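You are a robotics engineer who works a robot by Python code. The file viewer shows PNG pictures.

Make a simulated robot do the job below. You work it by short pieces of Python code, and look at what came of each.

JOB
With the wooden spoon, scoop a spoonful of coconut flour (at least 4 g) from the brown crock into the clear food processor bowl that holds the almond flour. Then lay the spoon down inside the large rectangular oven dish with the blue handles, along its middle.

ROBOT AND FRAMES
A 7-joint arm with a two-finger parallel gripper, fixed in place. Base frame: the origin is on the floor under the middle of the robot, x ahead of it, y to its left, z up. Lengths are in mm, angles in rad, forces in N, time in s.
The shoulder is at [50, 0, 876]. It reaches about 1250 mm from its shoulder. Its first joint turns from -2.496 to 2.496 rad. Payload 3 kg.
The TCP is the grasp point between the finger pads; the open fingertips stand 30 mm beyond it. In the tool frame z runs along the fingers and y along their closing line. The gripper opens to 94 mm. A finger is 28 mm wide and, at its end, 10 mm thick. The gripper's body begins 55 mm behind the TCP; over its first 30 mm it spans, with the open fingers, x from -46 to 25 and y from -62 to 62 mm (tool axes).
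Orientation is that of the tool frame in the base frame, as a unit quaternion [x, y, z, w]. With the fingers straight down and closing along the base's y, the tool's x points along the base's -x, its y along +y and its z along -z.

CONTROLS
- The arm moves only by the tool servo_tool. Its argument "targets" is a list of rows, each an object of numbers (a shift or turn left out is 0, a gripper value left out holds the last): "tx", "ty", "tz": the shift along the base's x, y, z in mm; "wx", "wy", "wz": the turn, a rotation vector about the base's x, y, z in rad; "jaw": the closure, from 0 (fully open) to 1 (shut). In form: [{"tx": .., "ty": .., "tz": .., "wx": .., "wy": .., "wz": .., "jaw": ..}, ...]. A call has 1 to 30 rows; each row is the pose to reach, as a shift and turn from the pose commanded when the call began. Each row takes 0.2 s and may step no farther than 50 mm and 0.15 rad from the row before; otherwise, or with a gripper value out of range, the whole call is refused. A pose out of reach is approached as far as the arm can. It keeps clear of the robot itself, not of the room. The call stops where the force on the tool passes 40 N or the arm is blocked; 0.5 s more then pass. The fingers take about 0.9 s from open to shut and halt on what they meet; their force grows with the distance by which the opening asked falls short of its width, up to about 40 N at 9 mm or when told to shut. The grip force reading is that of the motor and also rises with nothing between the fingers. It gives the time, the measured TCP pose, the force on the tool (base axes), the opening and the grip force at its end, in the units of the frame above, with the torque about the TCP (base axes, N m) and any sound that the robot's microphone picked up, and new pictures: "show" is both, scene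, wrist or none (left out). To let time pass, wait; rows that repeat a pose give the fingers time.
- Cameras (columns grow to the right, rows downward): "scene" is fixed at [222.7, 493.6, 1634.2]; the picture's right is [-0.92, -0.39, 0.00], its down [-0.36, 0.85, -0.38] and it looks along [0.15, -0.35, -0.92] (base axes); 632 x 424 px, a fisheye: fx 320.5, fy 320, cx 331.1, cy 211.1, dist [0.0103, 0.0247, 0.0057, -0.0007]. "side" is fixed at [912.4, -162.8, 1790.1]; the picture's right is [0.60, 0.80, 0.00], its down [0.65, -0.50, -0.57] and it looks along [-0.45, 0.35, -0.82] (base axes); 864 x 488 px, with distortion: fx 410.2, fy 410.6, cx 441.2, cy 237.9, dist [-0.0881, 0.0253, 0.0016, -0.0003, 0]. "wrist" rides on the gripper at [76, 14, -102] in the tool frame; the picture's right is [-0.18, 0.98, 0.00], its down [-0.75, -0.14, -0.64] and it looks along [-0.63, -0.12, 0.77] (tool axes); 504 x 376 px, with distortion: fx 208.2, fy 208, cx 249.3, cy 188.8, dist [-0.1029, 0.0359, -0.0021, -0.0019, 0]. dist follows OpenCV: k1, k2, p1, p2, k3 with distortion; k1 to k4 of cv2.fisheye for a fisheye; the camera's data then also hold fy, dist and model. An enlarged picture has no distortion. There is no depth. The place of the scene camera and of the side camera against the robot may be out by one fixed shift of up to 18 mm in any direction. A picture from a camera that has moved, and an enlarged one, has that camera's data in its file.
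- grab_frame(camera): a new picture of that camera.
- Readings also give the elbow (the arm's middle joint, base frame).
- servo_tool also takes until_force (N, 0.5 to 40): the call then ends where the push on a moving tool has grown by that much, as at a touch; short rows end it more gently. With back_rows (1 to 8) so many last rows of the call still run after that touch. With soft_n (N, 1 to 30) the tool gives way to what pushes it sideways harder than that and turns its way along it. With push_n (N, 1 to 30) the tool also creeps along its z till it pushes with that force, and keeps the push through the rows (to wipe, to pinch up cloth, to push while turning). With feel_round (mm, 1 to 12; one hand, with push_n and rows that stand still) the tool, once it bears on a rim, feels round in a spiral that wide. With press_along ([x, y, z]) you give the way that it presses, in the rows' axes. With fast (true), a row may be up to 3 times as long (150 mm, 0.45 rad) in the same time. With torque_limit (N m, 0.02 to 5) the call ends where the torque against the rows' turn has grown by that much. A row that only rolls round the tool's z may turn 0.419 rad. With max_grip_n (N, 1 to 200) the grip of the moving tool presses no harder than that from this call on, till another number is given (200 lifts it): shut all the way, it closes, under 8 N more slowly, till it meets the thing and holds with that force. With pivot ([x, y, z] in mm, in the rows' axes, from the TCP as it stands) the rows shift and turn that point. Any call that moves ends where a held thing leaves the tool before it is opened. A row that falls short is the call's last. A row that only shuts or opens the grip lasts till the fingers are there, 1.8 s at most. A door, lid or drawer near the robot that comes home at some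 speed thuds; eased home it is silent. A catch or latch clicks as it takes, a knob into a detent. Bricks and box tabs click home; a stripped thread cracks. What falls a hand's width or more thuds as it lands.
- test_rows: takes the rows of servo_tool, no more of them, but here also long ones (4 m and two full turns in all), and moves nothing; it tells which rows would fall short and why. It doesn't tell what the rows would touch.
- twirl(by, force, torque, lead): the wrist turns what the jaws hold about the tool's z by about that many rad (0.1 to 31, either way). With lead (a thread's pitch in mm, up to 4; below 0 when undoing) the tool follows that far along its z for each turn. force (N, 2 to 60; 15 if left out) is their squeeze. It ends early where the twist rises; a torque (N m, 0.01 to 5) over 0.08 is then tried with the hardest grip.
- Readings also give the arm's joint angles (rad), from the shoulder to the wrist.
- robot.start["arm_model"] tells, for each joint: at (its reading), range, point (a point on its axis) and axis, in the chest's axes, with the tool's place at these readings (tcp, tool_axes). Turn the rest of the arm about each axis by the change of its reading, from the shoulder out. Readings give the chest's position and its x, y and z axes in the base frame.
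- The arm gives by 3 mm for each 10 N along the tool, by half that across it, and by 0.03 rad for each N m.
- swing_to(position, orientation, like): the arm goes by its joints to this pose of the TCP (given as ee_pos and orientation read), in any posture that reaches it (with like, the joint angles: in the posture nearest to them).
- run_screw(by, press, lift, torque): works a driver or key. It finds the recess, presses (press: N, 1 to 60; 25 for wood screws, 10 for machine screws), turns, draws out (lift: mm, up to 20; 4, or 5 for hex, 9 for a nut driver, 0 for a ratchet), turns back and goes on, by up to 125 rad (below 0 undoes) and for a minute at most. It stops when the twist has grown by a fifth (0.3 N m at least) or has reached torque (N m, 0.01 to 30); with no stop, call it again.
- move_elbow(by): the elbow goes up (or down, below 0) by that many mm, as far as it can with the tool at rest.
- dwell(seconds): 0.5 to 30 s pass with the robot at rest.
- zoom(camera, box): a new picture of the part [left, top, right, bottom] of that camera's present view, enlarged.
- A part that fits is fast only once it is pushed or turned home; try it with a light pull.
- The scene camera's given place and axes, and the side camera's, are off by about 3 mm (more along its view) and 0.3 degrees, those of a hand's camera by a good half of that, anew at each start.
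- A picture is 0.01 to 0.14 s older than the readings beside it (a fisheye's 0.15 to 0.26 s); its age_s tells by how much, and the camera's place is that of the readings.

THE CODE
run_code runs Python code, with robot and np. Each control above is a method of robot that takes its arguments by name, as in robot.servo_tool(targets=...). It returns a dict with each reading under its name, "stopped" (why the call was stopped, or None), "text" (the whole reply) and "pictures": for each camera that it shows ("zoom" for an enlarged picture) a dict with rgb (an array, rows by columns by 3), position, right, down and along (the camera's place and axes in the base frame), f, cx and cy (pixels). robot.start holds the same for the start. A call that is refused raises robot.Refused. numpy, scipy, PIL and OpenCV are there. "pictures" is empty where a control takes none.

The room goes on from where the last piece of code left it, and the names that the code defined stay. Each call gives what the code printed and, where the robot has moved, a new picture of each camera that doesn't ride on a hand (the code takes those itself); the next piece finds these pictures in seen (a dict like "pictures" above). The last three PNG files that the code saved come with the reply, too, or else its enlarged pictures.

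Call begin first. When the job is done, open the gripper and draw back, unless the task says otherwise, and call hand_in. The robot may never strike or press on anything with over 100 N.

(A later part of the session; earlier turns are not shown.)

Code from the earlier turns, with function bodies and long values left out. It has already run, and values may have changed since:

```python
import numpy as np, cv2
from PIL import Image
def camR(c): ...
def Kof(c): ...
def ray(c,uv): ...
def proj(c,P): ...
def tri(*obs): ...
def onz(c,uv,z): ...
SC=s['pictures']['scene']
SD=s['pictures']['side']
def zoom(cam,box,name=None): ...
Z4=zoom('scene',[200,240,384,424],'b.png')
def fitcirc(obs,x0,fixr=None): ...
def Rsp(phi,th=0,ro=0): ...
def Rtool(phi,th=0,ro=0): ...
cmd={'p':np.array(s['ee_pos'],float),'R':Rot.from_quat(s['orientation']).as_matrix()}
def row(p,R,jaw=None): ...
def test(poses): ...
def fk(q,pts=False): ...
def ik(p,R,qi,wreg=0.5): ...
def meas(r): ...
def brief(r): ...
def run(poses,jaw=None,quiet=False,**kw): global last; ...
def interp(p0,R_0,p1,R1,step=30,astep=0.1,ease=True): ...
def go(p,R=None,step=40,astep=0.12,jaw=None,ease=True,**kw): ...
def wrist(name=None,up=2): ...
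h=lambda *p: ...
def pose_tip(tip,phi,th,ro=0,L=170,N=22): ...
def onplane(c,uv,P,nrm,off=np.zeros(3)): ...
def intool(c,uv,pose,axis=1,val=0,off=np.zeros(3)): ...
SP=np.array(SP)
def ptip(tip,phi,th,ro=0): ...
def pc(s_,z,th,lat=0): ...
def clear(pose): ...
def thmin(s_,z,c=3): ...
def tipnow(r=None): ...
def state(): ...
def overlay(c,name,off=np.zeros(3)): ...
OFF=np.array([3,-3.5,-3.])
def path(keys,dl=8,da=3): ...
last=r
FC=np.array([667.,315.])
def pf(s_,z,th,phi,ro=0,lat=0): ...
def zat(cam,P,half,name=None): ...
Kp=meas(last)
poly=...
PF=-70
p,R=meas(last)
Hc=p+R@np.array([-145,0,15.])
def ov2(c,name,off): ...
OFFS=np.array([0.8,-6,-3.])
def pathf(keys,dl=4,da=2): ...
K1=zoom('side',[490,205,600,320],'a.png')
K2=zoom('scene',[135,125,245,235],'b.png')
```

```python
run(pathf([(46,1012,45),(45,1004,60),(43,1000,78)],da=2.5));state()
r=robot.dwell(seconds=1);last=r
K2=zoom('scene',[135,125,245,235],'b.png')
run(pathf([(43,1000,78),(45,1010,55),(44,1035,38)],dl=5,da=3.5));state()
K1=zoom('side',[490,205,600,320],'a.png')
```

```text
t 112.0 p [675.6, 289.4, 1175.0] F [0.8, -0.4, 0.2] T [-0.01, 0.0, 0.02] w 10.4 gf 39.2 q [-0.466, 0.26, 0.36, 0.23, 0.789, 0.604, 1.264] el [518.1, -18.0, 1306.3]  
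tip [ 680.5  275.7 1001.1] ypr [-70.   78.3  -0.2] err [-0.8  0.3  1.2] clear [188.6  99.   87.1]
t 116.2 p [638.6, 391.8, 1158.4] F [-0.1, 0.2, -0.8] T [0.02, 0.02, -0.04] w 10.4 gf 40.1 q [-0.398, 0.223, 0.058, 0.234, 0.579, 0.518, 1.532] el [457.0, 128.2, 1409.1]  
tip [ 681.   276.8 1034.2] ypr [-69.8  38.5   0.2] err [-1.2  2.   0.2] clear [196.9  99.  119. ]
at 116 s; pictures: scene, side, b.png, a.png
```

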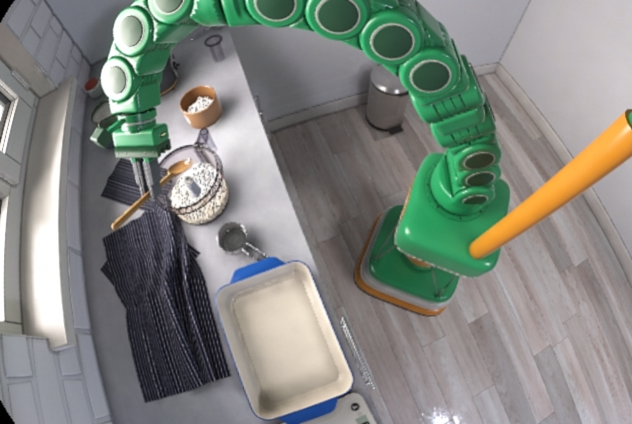

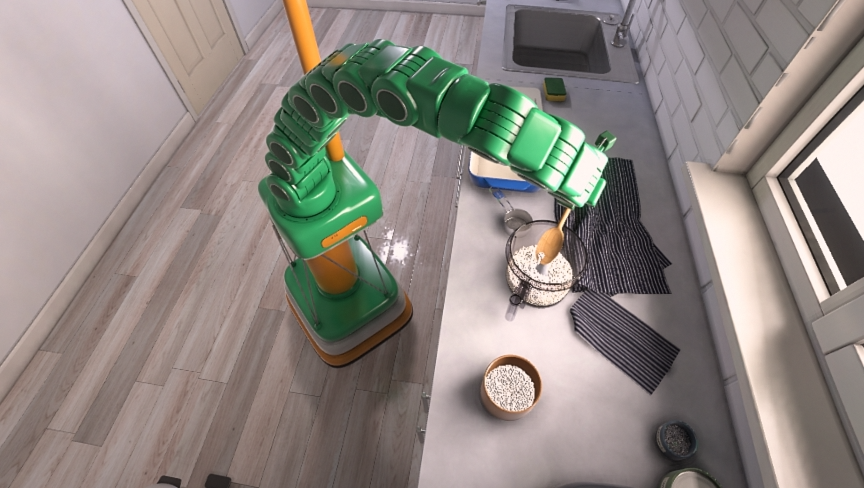

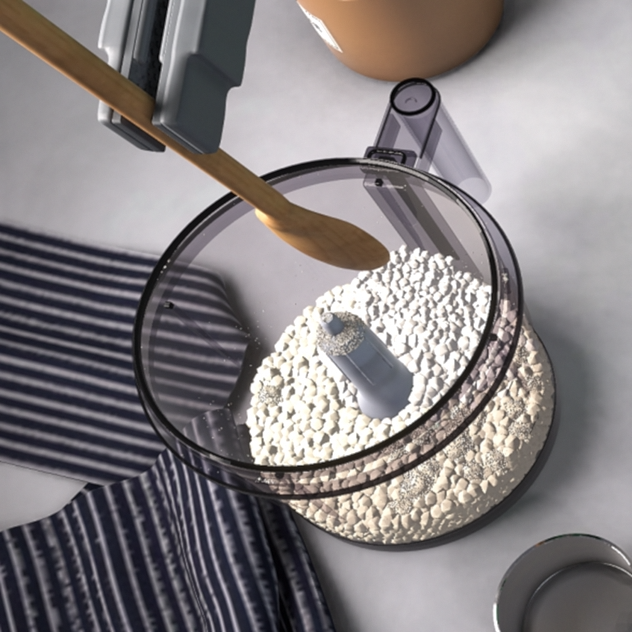

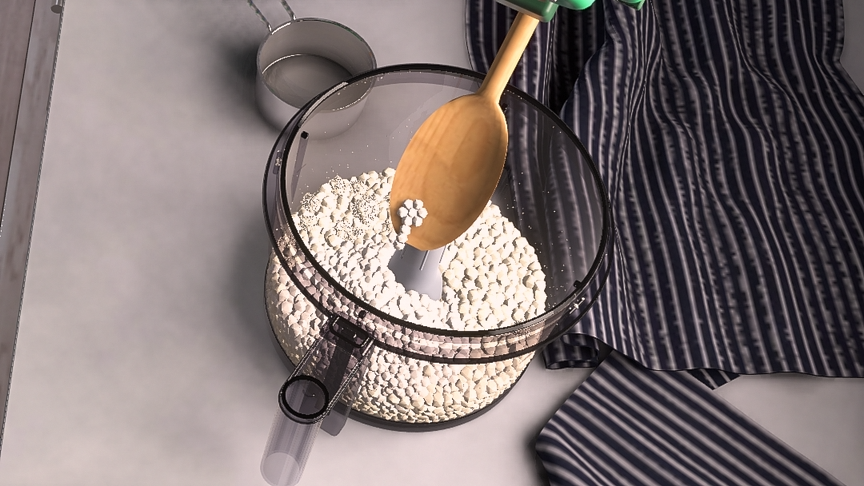

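```python
print(test([pf(44,1010,55,PF),pf(42,1000,80,PF),pf(42,1000,92,PF),pf(42,1000,100,PF)]))
print(test([pf(44,1010,55,PF),pf(42,1000,80,PF),pf(42,1000,92,PF)]))
```

```text
every row is in reach
every row is in reach
at 117 s; pictures: scene, side
```

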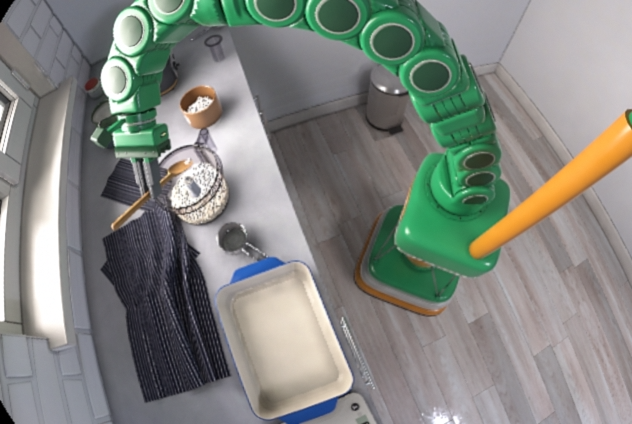

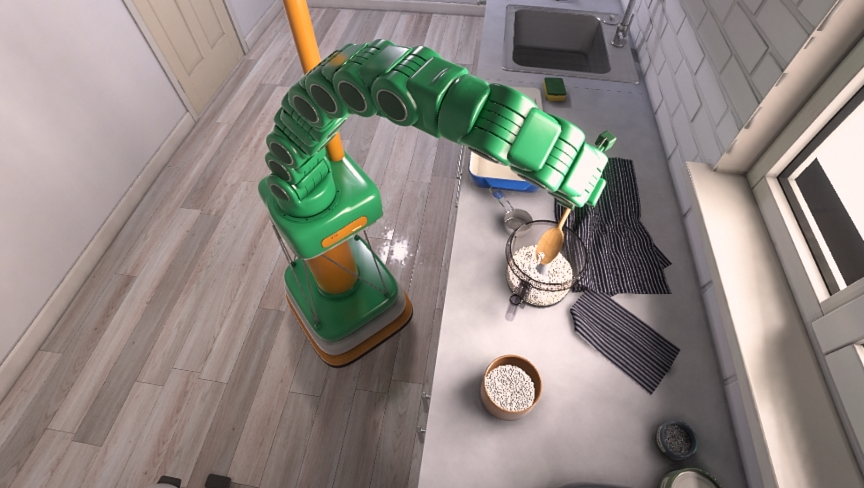

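```python
run(pathf([(44,1035,38),(45,1010,55),(42,1000,80),(40,998,97)],dl=6,da=3.5));state()
ps=[]
for i in range(3): ps+=[pf(40,1010,97,PF),pf(40,992,97,PF)]
ps+=[pf(40,998,97,PF)]*4
run(ps);state()
K2=zoom('scene',[135,125,245,235],'b.png')
run(pathf([(40,998,97),(43,1000,78),(45,1010,55),(44,1035,38)],dl=6,da=4));state()
K1=zoom('side',[490,205,600,320],'a.png')
```

```text
t 120.8 p [695.7, 238.0, 1166.1] F [-0.1, 0.0, -0.3] T [0.0, 0.01, -0.03] w 10.4 gf 40.1 q [-0.496, 0.307, 0.459, 0.213, 0.984, 0.677, 1.229] el [537.8, -54.5, 1232.8]  
tip [680.3 276.9 996.7] ypr [ 113.3   83.  -176.6] err [ 0.7  0.  -1.2] clear [186.4  99.   82.8]
t 122.9 p [694.6, 239.8, 1167.8] F [0.3, 0.8, -0.8] T [-0.02, 0.0, 0.01] w 10.4 gf 39.9 q [-0.428, 0.305, 0.417, 0.23, 1.018, 0.672, 1.199] el [537.7, -56.1, 1239.0]  
tip [679.  279.6 998.7] ypr [ 112.7   82.7 -177.3] err [-0.4  1.8  0.5] clear [189.7  99.   84.7]
t 126.8 p [639.3, 391.0, 1156.8] F [0.2, 0.6, 0.1] T [0.02, 0.03, -0.01] w 10.4 gf 40.5 q [-0.325, 0.223, 0.009, 0.234, 0.656, 0.522, 1.518] el [454.2, 130.5, 1407.5]  
tip [ 681.1  276.  1032.4] ypr [-70.   38.6   0.1] err [-0.5  1.2 -1.4] clear [195.7  99.  117.2]
at 127 s; pictures: scene, side, b.png, a.png
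```

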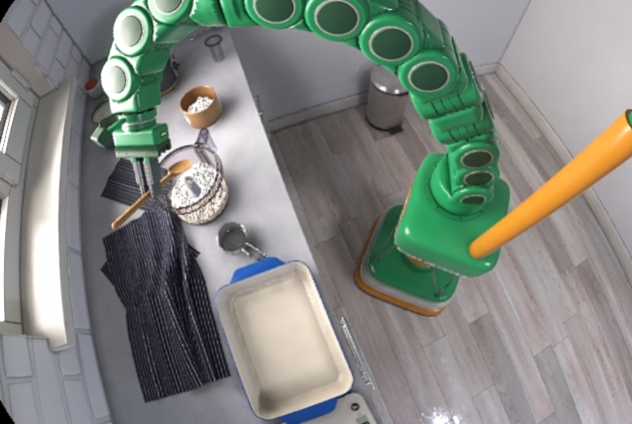

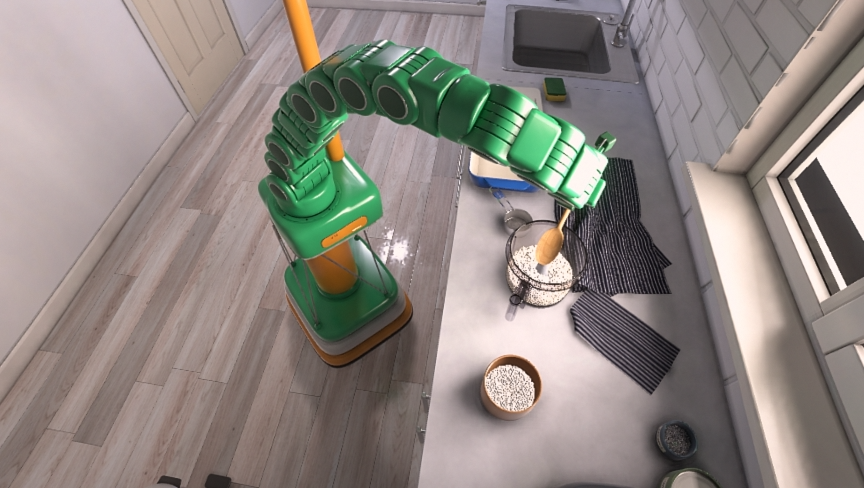

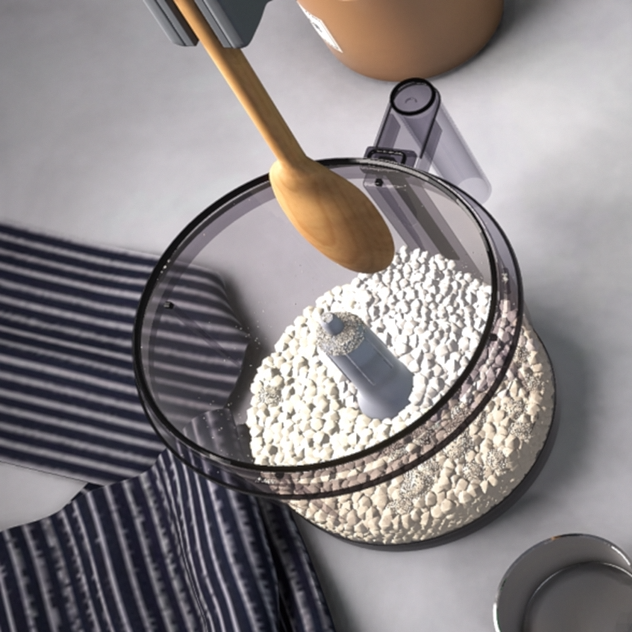

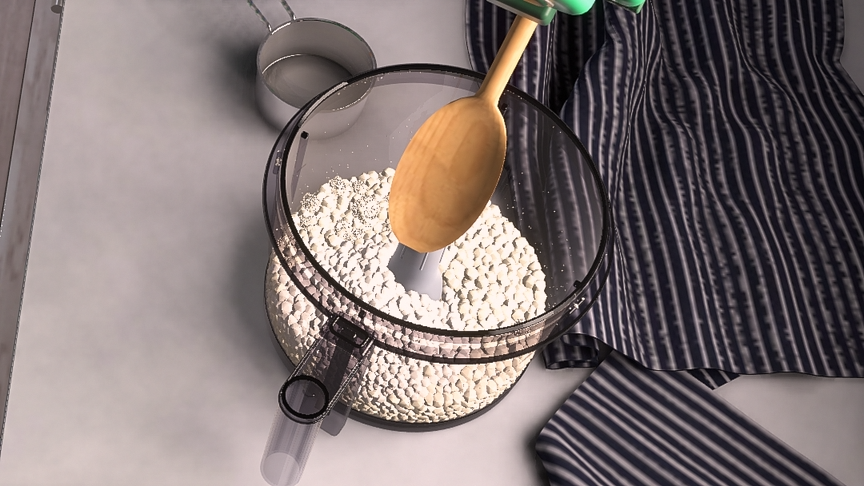

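```python
go(*pf(44,1100,10,PF),step=20,astep=0.08);state()
ua=np.array([.7071,-.7071,0]);va=np.array([.7071,.7071,0])
D2=zoom('scene',[205,245,365,423],'a.png')
DC=np.array([312.7,541.7,0])
for nm,uv,z in [('floor near',(270,136),916),('floor far',(372,468),916),('floor L',(212,340),916),('floor R',(425,260),916),('rim near in',(248,98),976),('rim far in',(377,526),976),('rim far out',(379,531),976),('rim L',(156,365),976),('rim R',(462,250),976)]:
    P=onz(Z4,uv,z)-DC;print(nm,round(P@ua,1),round(P@va,1))
```

```text
t 129.6 p [624.8, 430.6, 1151.3] F [0.7, -0.6, -0.8] T [0.03, 0.03, -0.02] w 10.4 gf 40.1 q [-0.26, 0.246, -0.185, 0.145, 0.457, 0.579, 1.834] el [419.0, 230.9, 1405.4]  
tip [ 681.5  274.1 1099.1] ypr [-70.1  10.5   0.2] err [-0.2  0.1  0.5] clear [221.4  99.  181.4]
floor near 125.2 -0.7
floor far -124.6 0.9
floor L -2.5 84.4
floor R -9.8 -84.1
rim near in 145.7 -1.7
rim far in -147.8 0.5
rim far out -150.8 0.3
rim L -5.4 108.8
rim R -15.1 -112.2
at 130 s; pictures: scene, side, a.png
```

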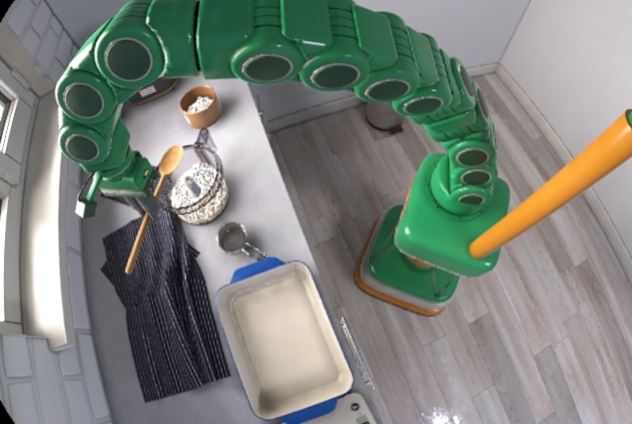

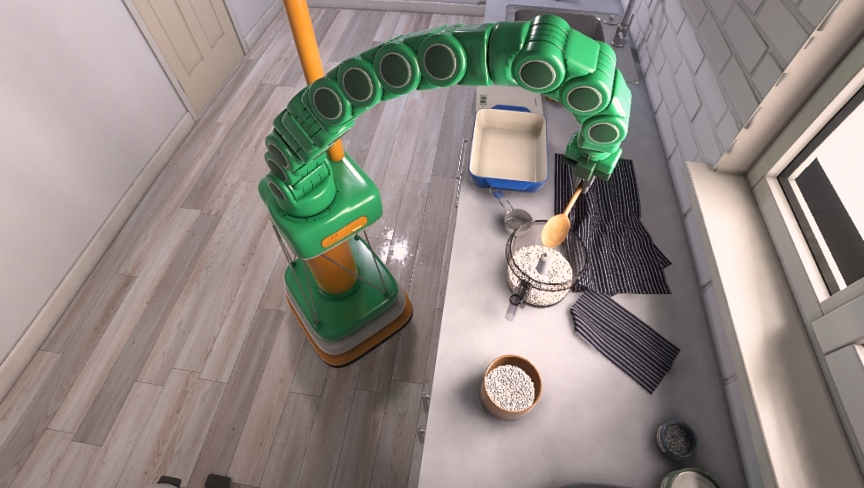

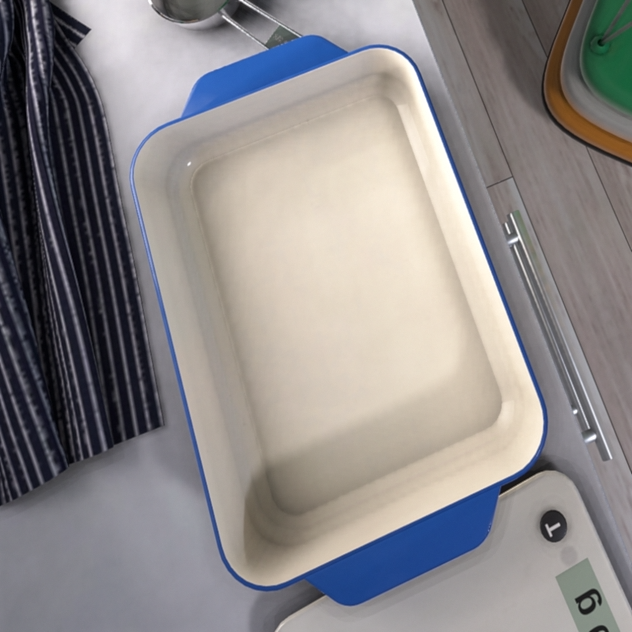

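```python
DC=np.array([314.7,537.2,0])
def pd(s_,z,th,lat=0,phi=-45): return ptip(DC+ua*s_+va*lat+[0,0,z],phi,th)
print(test([pd(128,1100,10),pd(128,990,13.3),pd(128,915,13.3)]))
go(*pd(128,1100,10),step=35,astep=0.08);state()
go(*pd(126,965,13.3),step=22,astep=0.08);state()
D3=zoom('scene',[205,245,365,423],'a.png')
D4=zoom('side',[440,80,600,220],'b.png')
W7=wrist('c.png')
```

```text
every row is in reach
t 133.5 p [286.6, 565.6, 1151.7] F [0.1, 0.0, 0.0] T [0.03, 0.02, -0.01] w 10.4 gf 39.5 q [-0.654, 0.115, -0.302, 0.283, 0.745, 0.522, 1.688] el [163.2, 318.1, 1448.0]  
tip [ 404.   447.4 1099.7] ypr [-45.2  10.4   0.3] err [-0.6  0.9  0.9] clear [519.1  99.  182. ]
t 135.6 p [286.5, 564.8, 1024.4] F [-0.1, -0.3, 0.8] T [0.01, 0.02, 0.01] w 10.4 gf 39.9 q [-0.77, 0.14, -0.29, 0.374, 0.813, 0.407, 1.515] el [174.3, 348.9, 1398.6]  
tip [402.  448.7 964.1] ypr [-45.1  13.3  -0. ] err [-1.5  0.9 -0.9] clear [-621.8   99.    47.1]
at 136 s; pictures: scene, side, a.png, b.png, c.png
```

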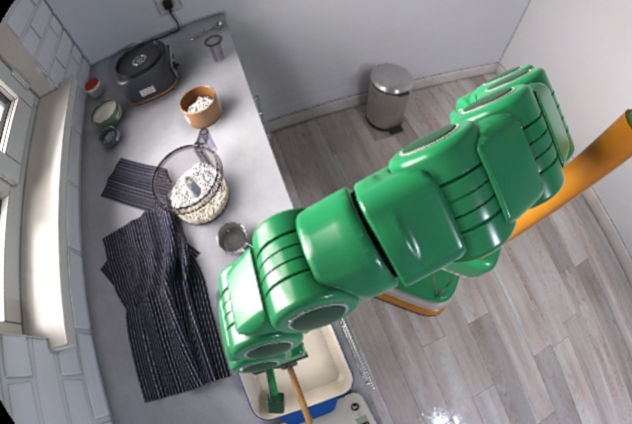

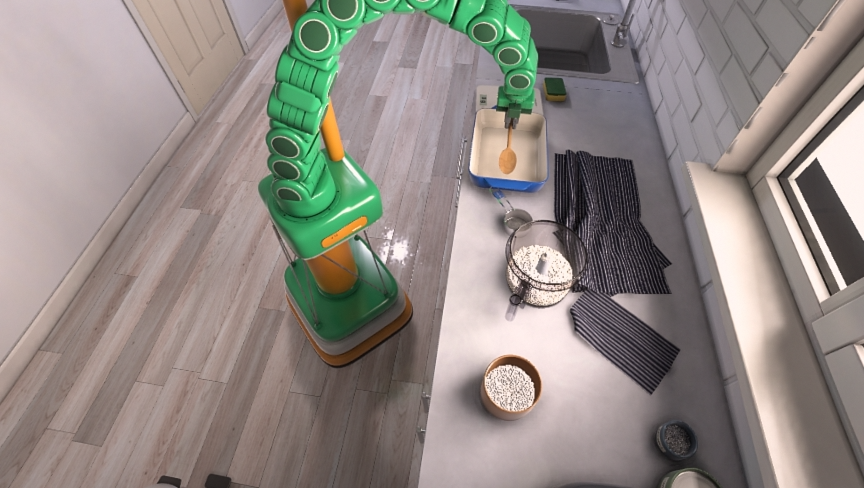

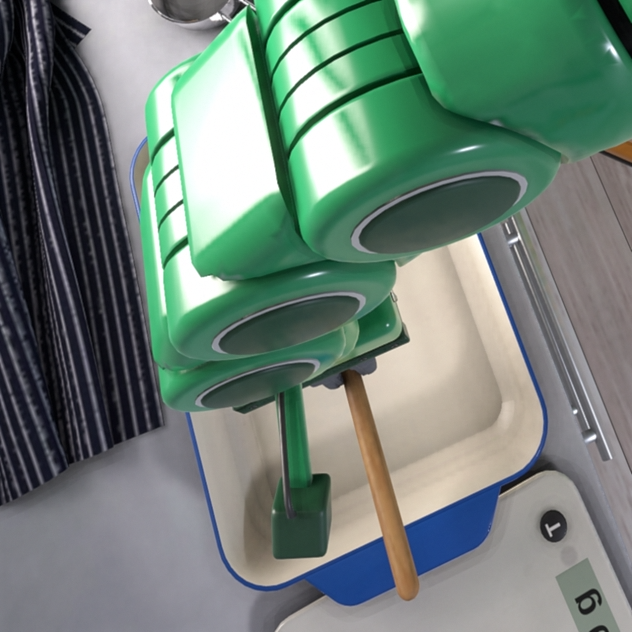

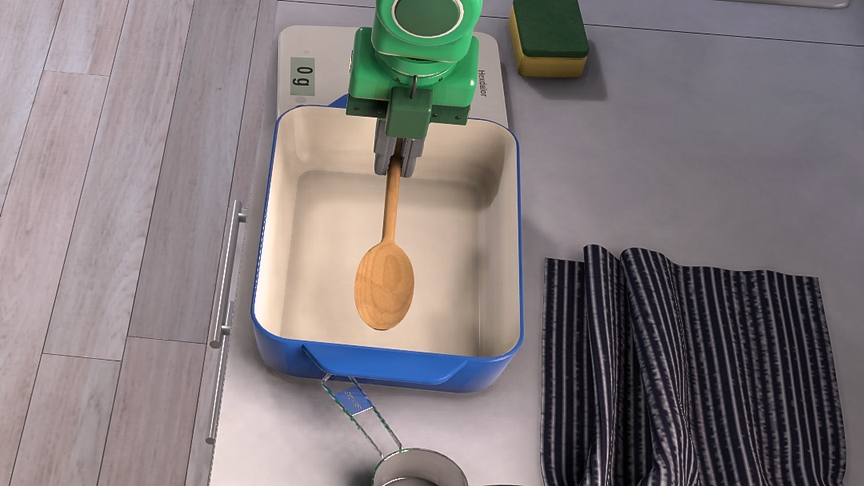

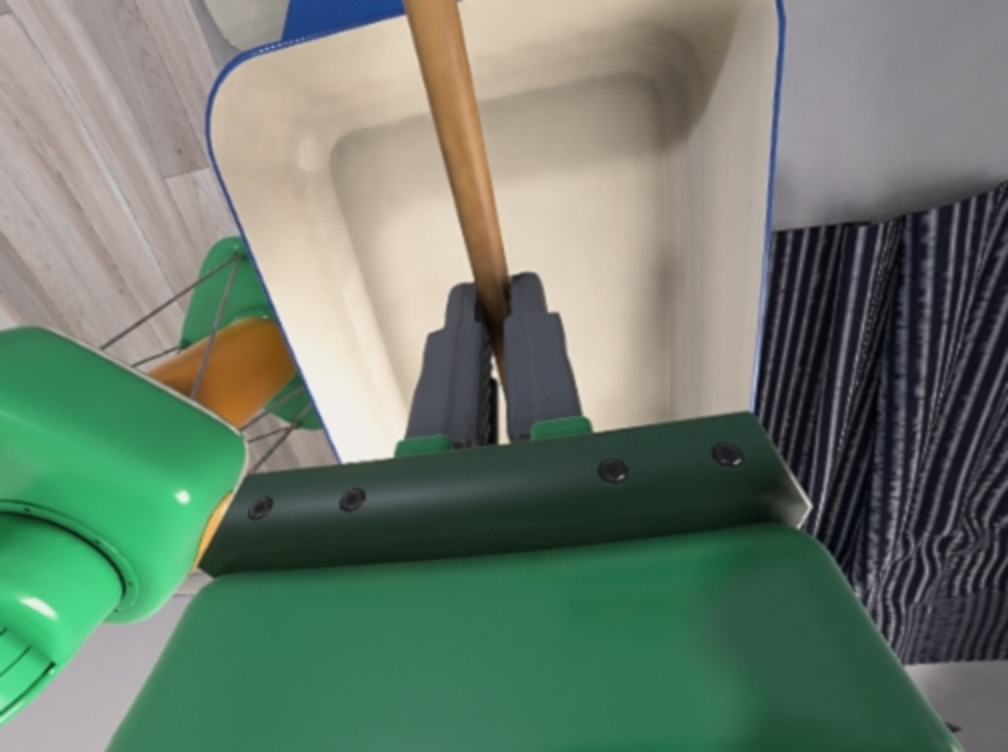

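```python
for z in (970,973,976):
    print(z,[tuple(np.round([(P-DC)@ua,(P-DC)@va],1)) for P in [onz(W7,p_,z) for p_ in h((213,160),(268,300),(335,460),(781,20),(771,200),(754,410),(300,42),(395,18))]])
p,R=meas(last)
P=onplane(D3,(409,600),p+R[:,2]*24,R[:,2],OFF);print('end in tool',R.T@(P-p),(P-DC)@ua,(P-DC)@va)
P=onplane(D4,(381,330),p+R[:,2]*20,R[:,2],OFFS);print('tip in tool',R.T@(P-p),(P-DC)@ua,(P-DC)@va)
for uv in [(381,350),(256,260),(522,260)]:
    P=onz(D4,uv,976)+OFFS;print(uv,(P-DC)@ua,(P-DC)@va)
for uv in [(402,527),(196,470),(533,380)]:
    P=onz(D3,uv,976)+OFF;print(uv,(P-DC)@ua,(P-DC)@va)
```

```text
970 [(np.float64(-118.0), np.float64(-103.2)), (np.float64(-60.0), np.float64(-104.3)), (np.float64(29.5), np.float64(-105.6)), (np.float64(-120.8), np.float64(108.4)), (np.float64(-63.9), np.float64(109.8)), (np.float64(32.7), np.float64(110.6)), (np.float64(-146.0), np.float64(-53.9)), (np.float64(-145.5), np.float64(-18.9))]
973 [(np.float64(-117.5), np.float64(-101.2)), (np.float64(-60.5), np.float64(-102.2)), (np.float64(27.5), np.float64(-103.6)), (np.float64(-120.2), np.float64(106.8)), (np.float64(-64.3), np.float64(108.1)), (np.float64(30.5), np.float64(108.9)), (np.float64(-145.1), np.float64(-52.8)), (np.float64(-144.5), np.float64(-18.3))]
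976 [(np.float64(-117.0), np.float64(-99.1)), (np.float64(-61.0), np.float64(-100.1)), (np.float64(25.4), np.float64(-101.5)), (np.float64(-119.7), np.float64(105.2)), (np.float64(-64.8), np.float64(106.4)), (np.float64(28.4), np.float64(107.2)), (np.float64(-144.1), np.float64(-51.6)), (np.float64(-143.5), np.float64(-17.8))]
end in tool [127.944   0.231  24.   ] -169.48880565900524 0.08172521143877004
tip in tool [-168.69    -2.976   20.   ] 120.10952879728308 -3.7793040451468407
(381, 350) 148.64884615083548 -3.40722496652544
(256, 260) 60.48867260056133 -111.87191170549006
(522, 260) 30.223929494706265 109.22797379984912
(402, 527) -146.5177230541792 0.5608144631865863
(196, 470) -69.62177884399931 111.11306486105919
(533, 380) -102.48788869466264 -106.57148340876898
at 136 s; pictures: none, as the robot has not moved
```

```python
go(*pd(127,932,14.5,2),step=12,astep=0.05);state()
run([pd(127,932-1.5*i,14.5,2) for i in range(1,17)],until_force=2);state()
r=robot.dwell(seconds=0.8);last=r;brief(r)
print((tipnow()-DC)@ua,(tipnow()-DC)@va)
D3=zoom('scene',[255,350,345,423],'a.png')
D4=zoom('side',[460,110,560,200],'b.png')
```

```text
t 136.9 p [289.3, 563.4, 997.2] F [0.4, -0.4, -0.7] T [0.02, 0.01, -0.01] w 10.4 gf 39.7 q [-0.792, 0.15, -0.274, 0.391, 0.826, 0.379, 1.464] el [183.7, 353.7, 1382.5]  
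tip [404.1 448.5 933.5] ypr [-45.   14.5   0.2] err [-1.8 -0.3  1.5] clear [-730.    99.    16.6]
t 139.3 p [289.8, 563.7, 987.3] F [0.5, -0.7, 6.6] T [-0.06, -0.04, 0.0] w 0.1 gf 31.2 q [-0.799, 0.154, -0.274, 0.394, 0.829, 0.372, 1.456] el [188.8, 357.4, 1379.6] STOP stopped in row 10: the force on the tool changed by as much as was asked; the commanded pose now lies on the row's line, as far along as the tool got
tip [404.7 448.9 923.7] ypr [-45.   14.5   0.4] err [0. 0. 0.] clear [-768.5   99.     6.8]
t 140.1 p [289.8, 563.7, 987.3] F [1.0, -1.2, 6.0] T [-0.02, -0.05, 0.0] w 0.1 gf 31.7 q [-0.799, 0.154, -0.274, 0.394, 0.829, 0.372, 1.456] el [188.8, 357.4, 1379.6]  
126.02046828737528 1.6250296286080161
at 140 s; pictures: scene, side, a.png, b.png
```

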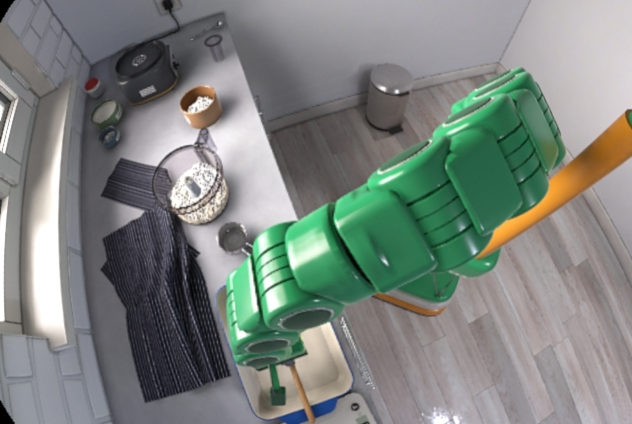

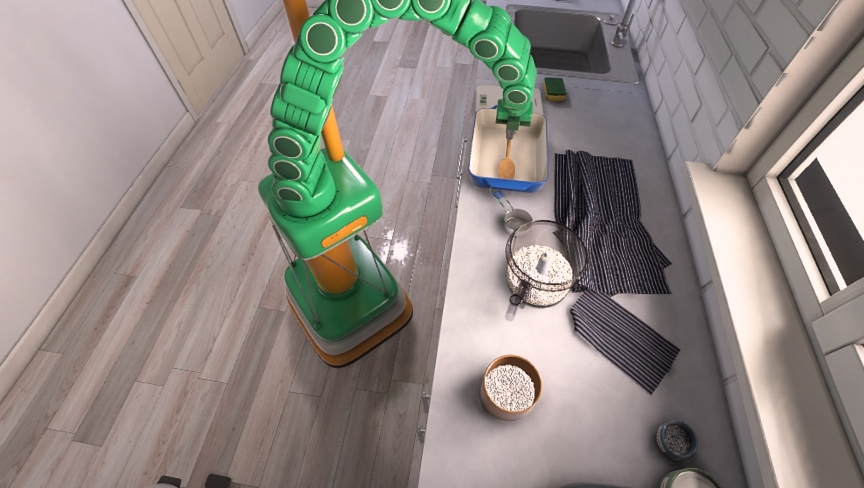

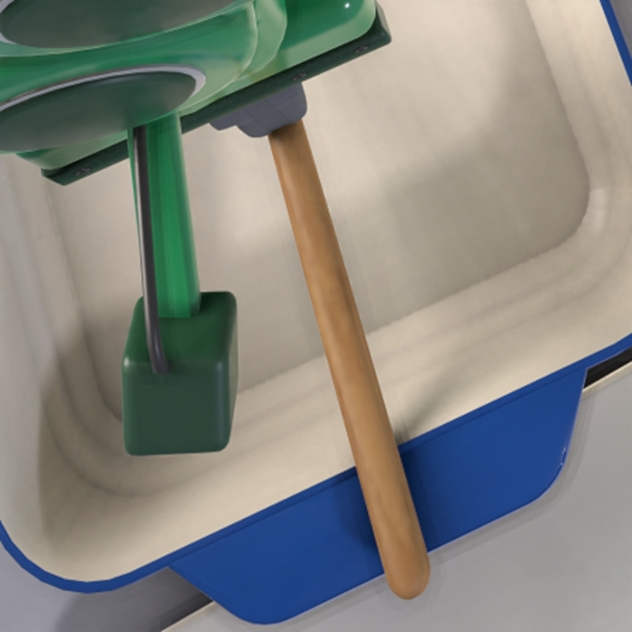

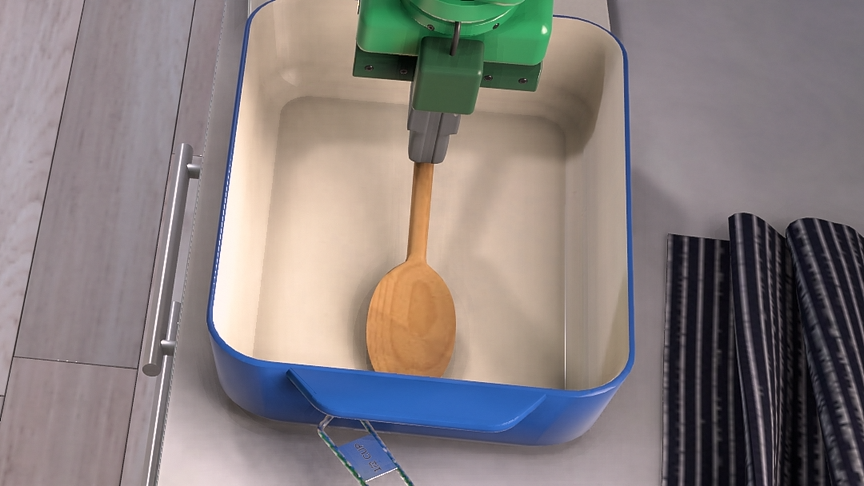

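```python
go(cmd['p']-cmd['R'][:,2]*12,step=3)
go(cmd['p']-cmd['R'][:,2]*25,step=15,jaw=0.6)
r=robot.dwell(seconds=1);last=r
D3=zoom('scene',[255,350,345,423],'a.png')
D4=zoom('side',[460,110,560,200],'b.png')
W8=wrist('c.png')
```

```text
t 141.9 p [291.9, 562.3, 995.6] F [0.4, 0.2, 0.2] T [-0.01, -0.03, 0.0] w 0.1 gf 30.8 q [-0.789, 0.15, -0.274, 0.391, 0.824, 0.379, 1.461] el [188.5, 350.1, 1381.8]  
t 142.9 p [295.8, 558.5, 1021.1] F [0.0, 0.7, -0.2] T [-0.03, 0.01, -0.02] w 37.9 gf 0.1 q [-0.766, 0.14, -0.274, 0.382, 0.81, 0.398, 1.475] el [185.9, 342.7, 1396.1]
at 144 s; pictures: scene, side, a.png, b.png, c.png
```

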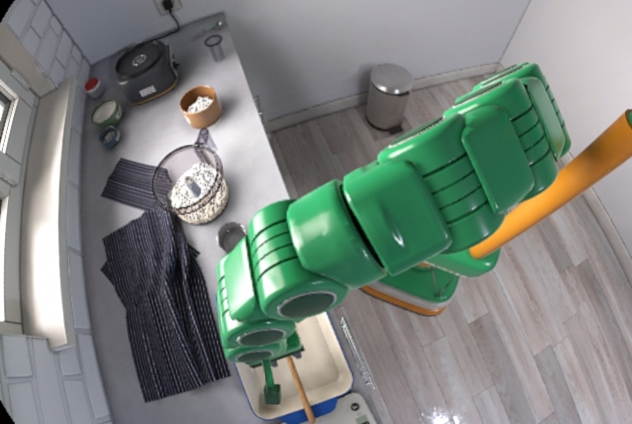

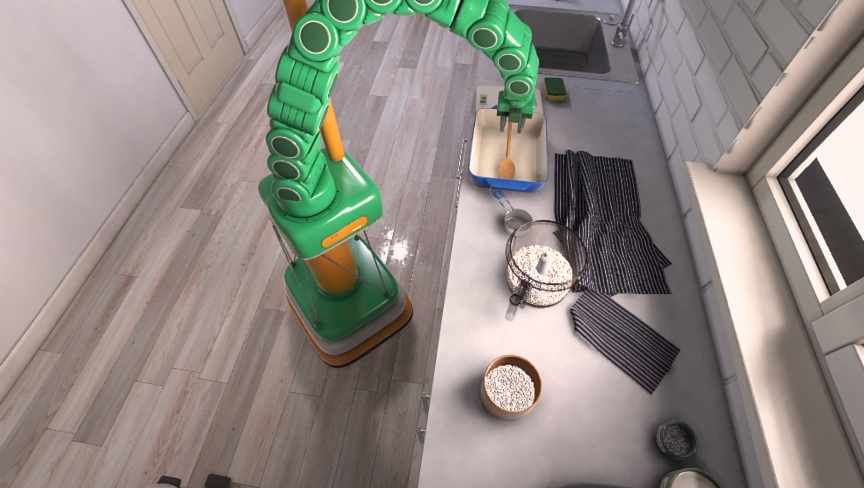

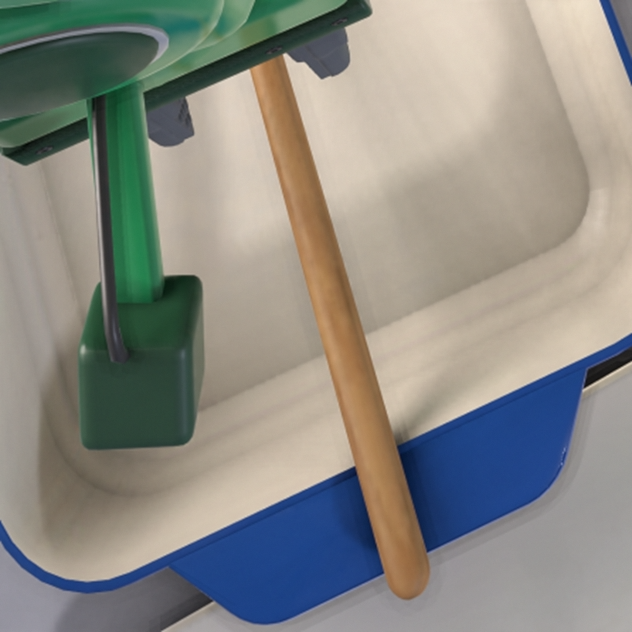

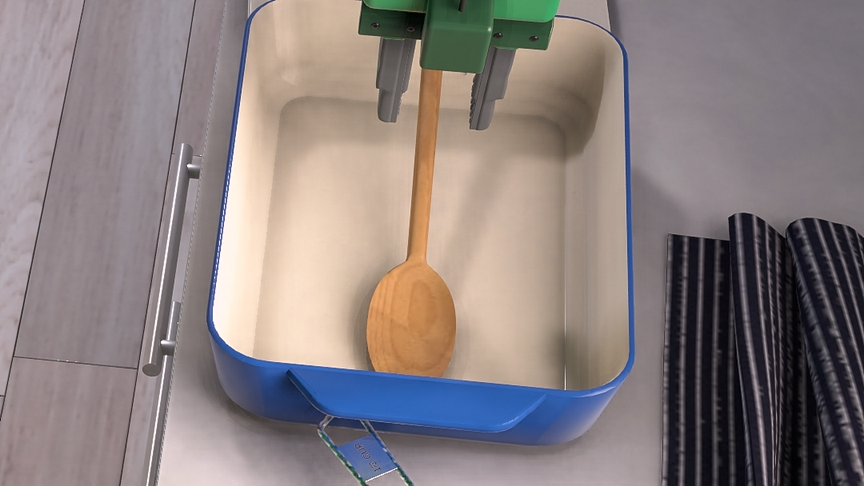

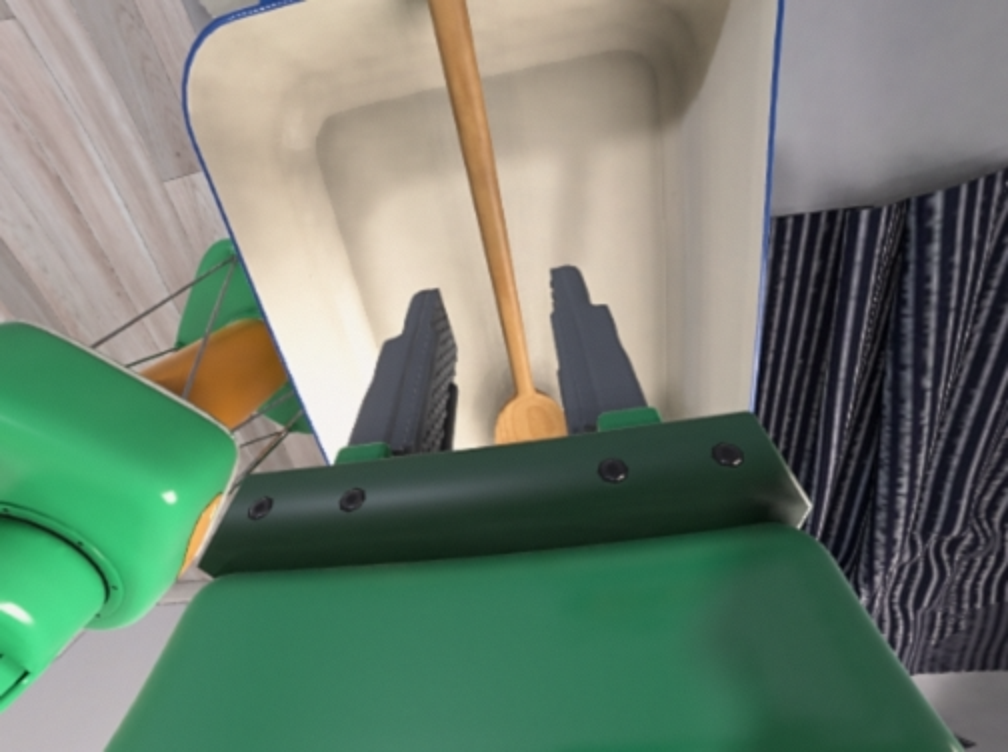

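```python
go(cmd['p']+[0,0,100],Rtool(-45),step=30,quiet=True)
print(test([([480,200,1200],Rtool(-45))]))
go([480,200,1200],Rtool(-45))
D5=zoom('scene',[205,245,365,423],'a.png')
D6=zoom('scene',[225,255,305,335],'b.png')
D7=zoom('side',[460,95,560,200],'c.png')
```

```text
every row is in reach
t 149.4 p [479.9, 201.6, 1197.0] F [0.5, -0.3, -0.2] T [-0.01, -0.01, 0.0] w 37.9 gf 0.1 q [-0.246, 0.033, -0.145, 0.375, 0.291, 0.515, 1.052] el [230.7, 131.4, 1511.3]
at 149 s; pictures: scene, side, a.png, b.png, c.png
```

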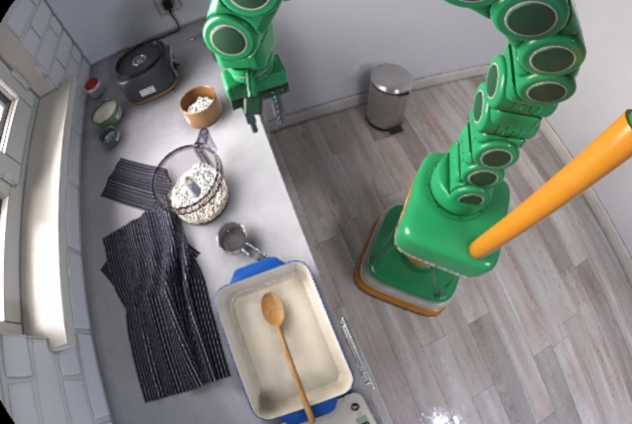

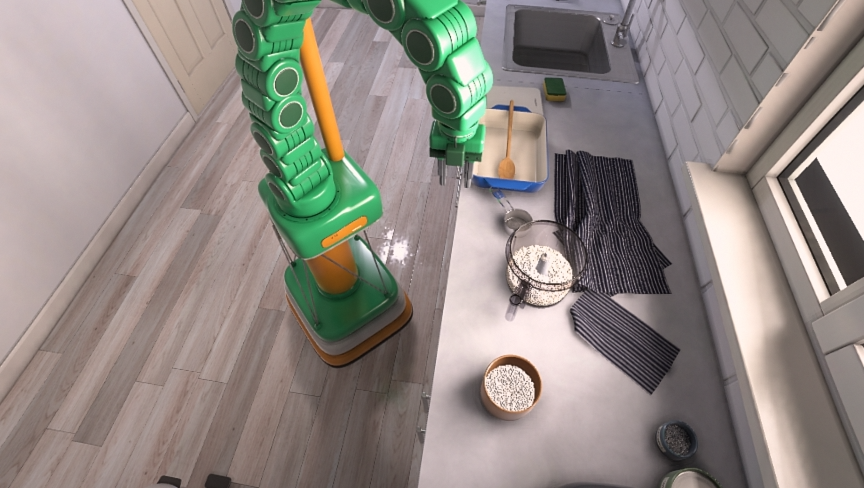

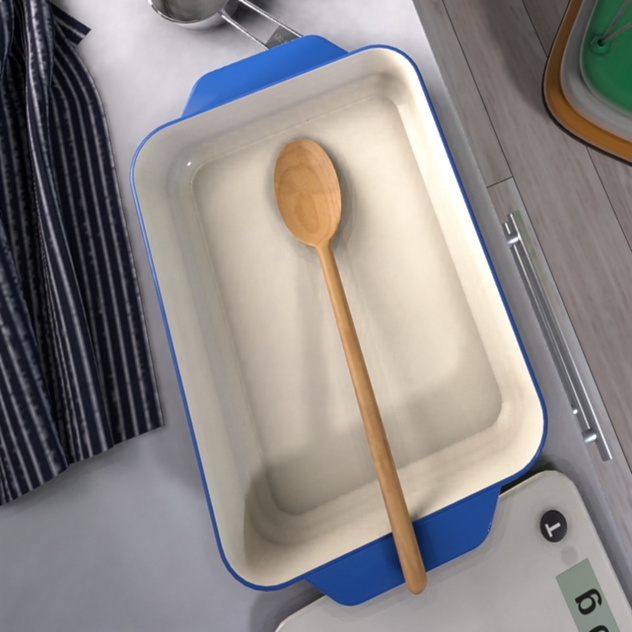

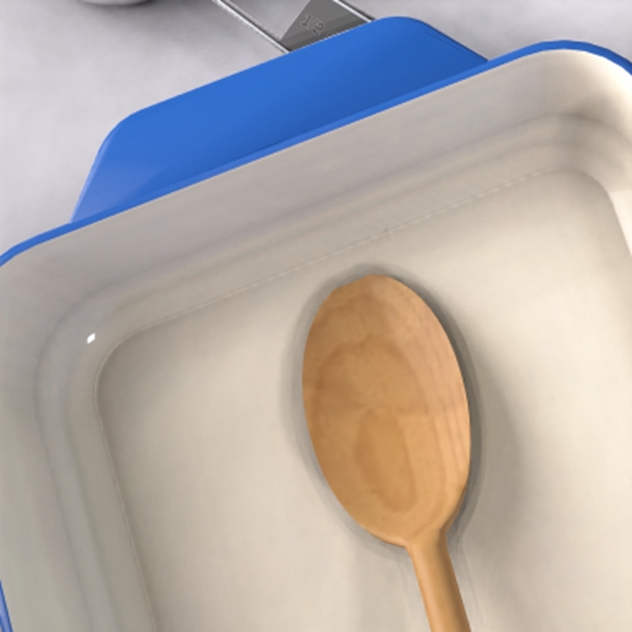

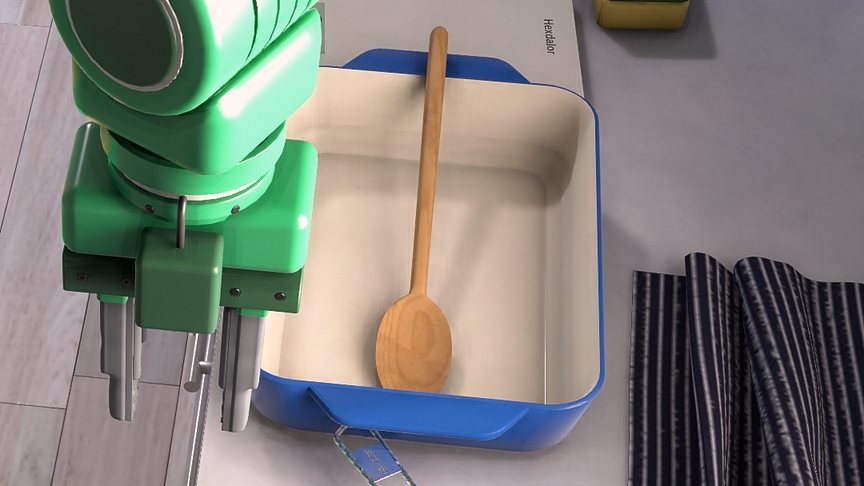

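```python
def sv(P): return np.round([(P-DC)@ua,(P-DC)@va,P[2]],1)
E=tri((D5,(418,590)),(D7,(439,30)));Nk=tri((D5,(323,245)),(D7,(418,294)))
print(E,Nk)
o=np.array([2,-4.5,-3])
print('end',sv(E[0]+o),'neck',sv(Nk[0]+o))
d=E[0]-Nk[0];print(np.linalg.norm(d),np.degrees(np.arcsin(d[2]/np.linalg.norm(d))),np.degrees(np.arctan2(-d[1],-d[0])))
for nm,uv,z in [('tip',(362,277),925),('floor edge',(345,248),918),('fillet top',(327,195),932),('rim in',(305,135),976)]:
    print(nm,sv(onz(D6,uv,z)+o))
print('neck wrist',tri((W8,h((526,393))[0]),(dict(D5,position=D5['position']+OFF),(323,245))))
```

```text
(array([187.186, 665.602, 993.06 ]), array([0.3, 0.3])) (array([333.426, 520.043, 943.606]), array([1., 1.]))
end [-176.4   -1.1  990.1] neck [ 30.   -0.7 940.6]
212.17705880055402 13.478230925644704 -44.86624249073083
tip [112.   -4.6 922. ]
floor edge [124.   -1.4 915. ]
fillet top [138.6  -2.9 929. ]
rim in [147.3  -8.  973. ]
neck wrist (array([337.734, 516.369, 932.075]), array([0.7, 0.7]))
at 149 s; pictures: none, as the robot has not moved
```

```python
cmd['p']=meas(last)[0]
Rg=Rtool(-45,13.5);Ph=DC+ua*(-15)+va*0+[0,0,949.5]
Pg=Ph-Rg[:,2]*16
go([400,400,1170],Rtool(-45),quiet=True)
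go(Pg-Rg[:,2]*110,Rg,step=30,quiet=True)
go(Pg-Rg[:,2]*30,Rg,step=20)
go(Pg,Rg,step=6,until_force=3)
W9=wrist('c.png');D4=zoom('side',[460,110,560,200],'b.png')
```

```text
t 155.9 p [312.6, 540.8, 995.2] F [0.1, 0.4, -0.4] T [-0.01, 0.0, 0.02] w 37.9 gf 0.1 q [-0.754, 0.147, -0.269, 0.396, 0.803, 0.384, 1.419] el [201.0, 346.6, 1385.5]  
t 157.9 p [308.0, 544.4, 965.8] F [-0.7, -0.4, 0.5] T [0.03, 0.0, 0.01] w 37.9 gf 0.2 q [-0.784, 0.159, -0.265, 0.407, 0.817, 0.36, 1.4] el [201.4, 354.6, 1369.1]
at 158 s; pictures: scene, side, c.png, b.png
```

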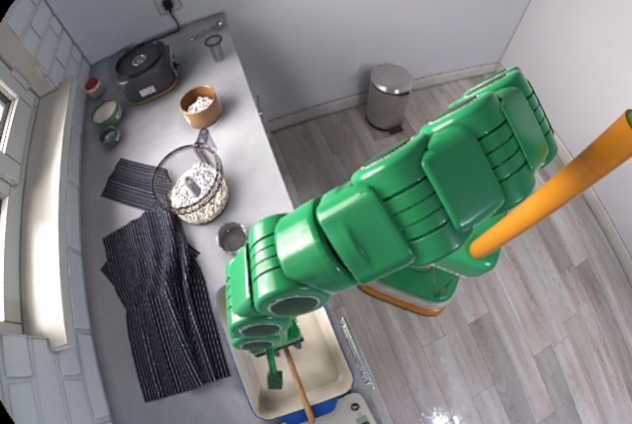

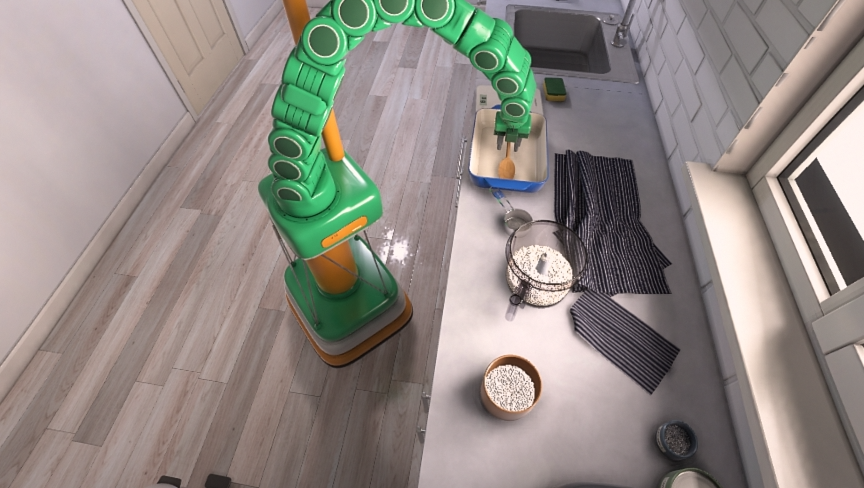

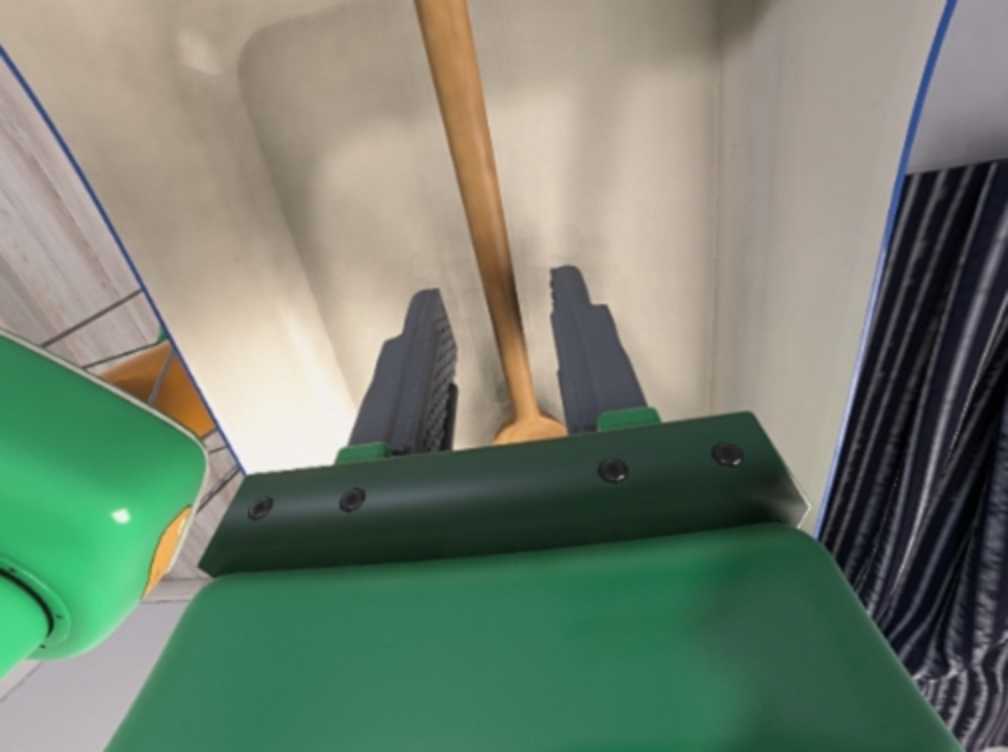

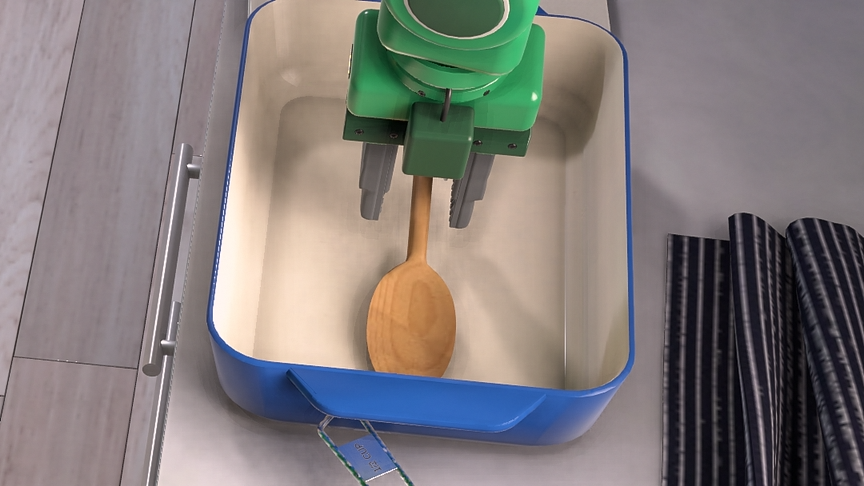

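```python
go(cmd['p']+Rg[:,2]*6+va*1.2,Rg,step=3,until_force=3)
run([(cmd['p'],cmd['R'])]*2,jaw=0.78,quiet=True)
run([(cmd['p'],cmd['R'])]*7,jaw=1.0,max_grip_n=20)
W10=wrist('c.png')
if last['grip_width']>6:
    pg=cmd['p'].copy()
    go(pg+[0,0,3],step=2)
    run([(pg+[0,0,3]+ua*1.5*i,Rg) for i in range(1,16)],until_force=2)
    print((meas(last)[0]-pg)@ua)
D3=zoom('scene',[255,350,345,423],'a.png');D4=zoom('side',[460,110,560,200],'b.png')
```

```text
t 159.2 p [306.4, 546.2, 960.3] F [0.1, -0.6, 0.6] T [0.0, 0.0, -0.01] w 37.9 gf 0.0 q [-0.787, 0.162, -0.265, 0.407, 0.819, 0.356, 1.398] el [205.4, 359.1, 1366.0]  
t 161.9 p [306.6, 546.4, 960.1] F [0.8, -0.9, 0.8] T [-0.08, -0.07, -0.04] w 9.9 gf 21.3 q [-0.787, 0.162, -0.264, 0.408, 0.82, 0.354, 1.398] el [205.4, 359.1, 1366.0]  
t 162.9 p [306.8, 546.0, 963.0] F [-0.3, -0.4, 0.1] T [-0.03, 0.01, 0.01] w 9.9 gf 21.3 q [-0.787, 0.161, -0.264, 0.408, 0.819, 0.356, 1.398] el [202.4, 355.0, 1368.7]  
t 166.2 p [322.1, 531.1, 962.4] F [-0.6, -0.5, -1.0] T [0.01, 0.01, 0.02] w 9.9 gf 20.9 q [-0.766, 0.159, -0.251, 0.414, 0.803, 0.354, 1.36] el [217.3, 348.5, 1371.4]  
22.21113104895871
at 166 s; pictures: scene, side, c.png, a.png, b.png
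```

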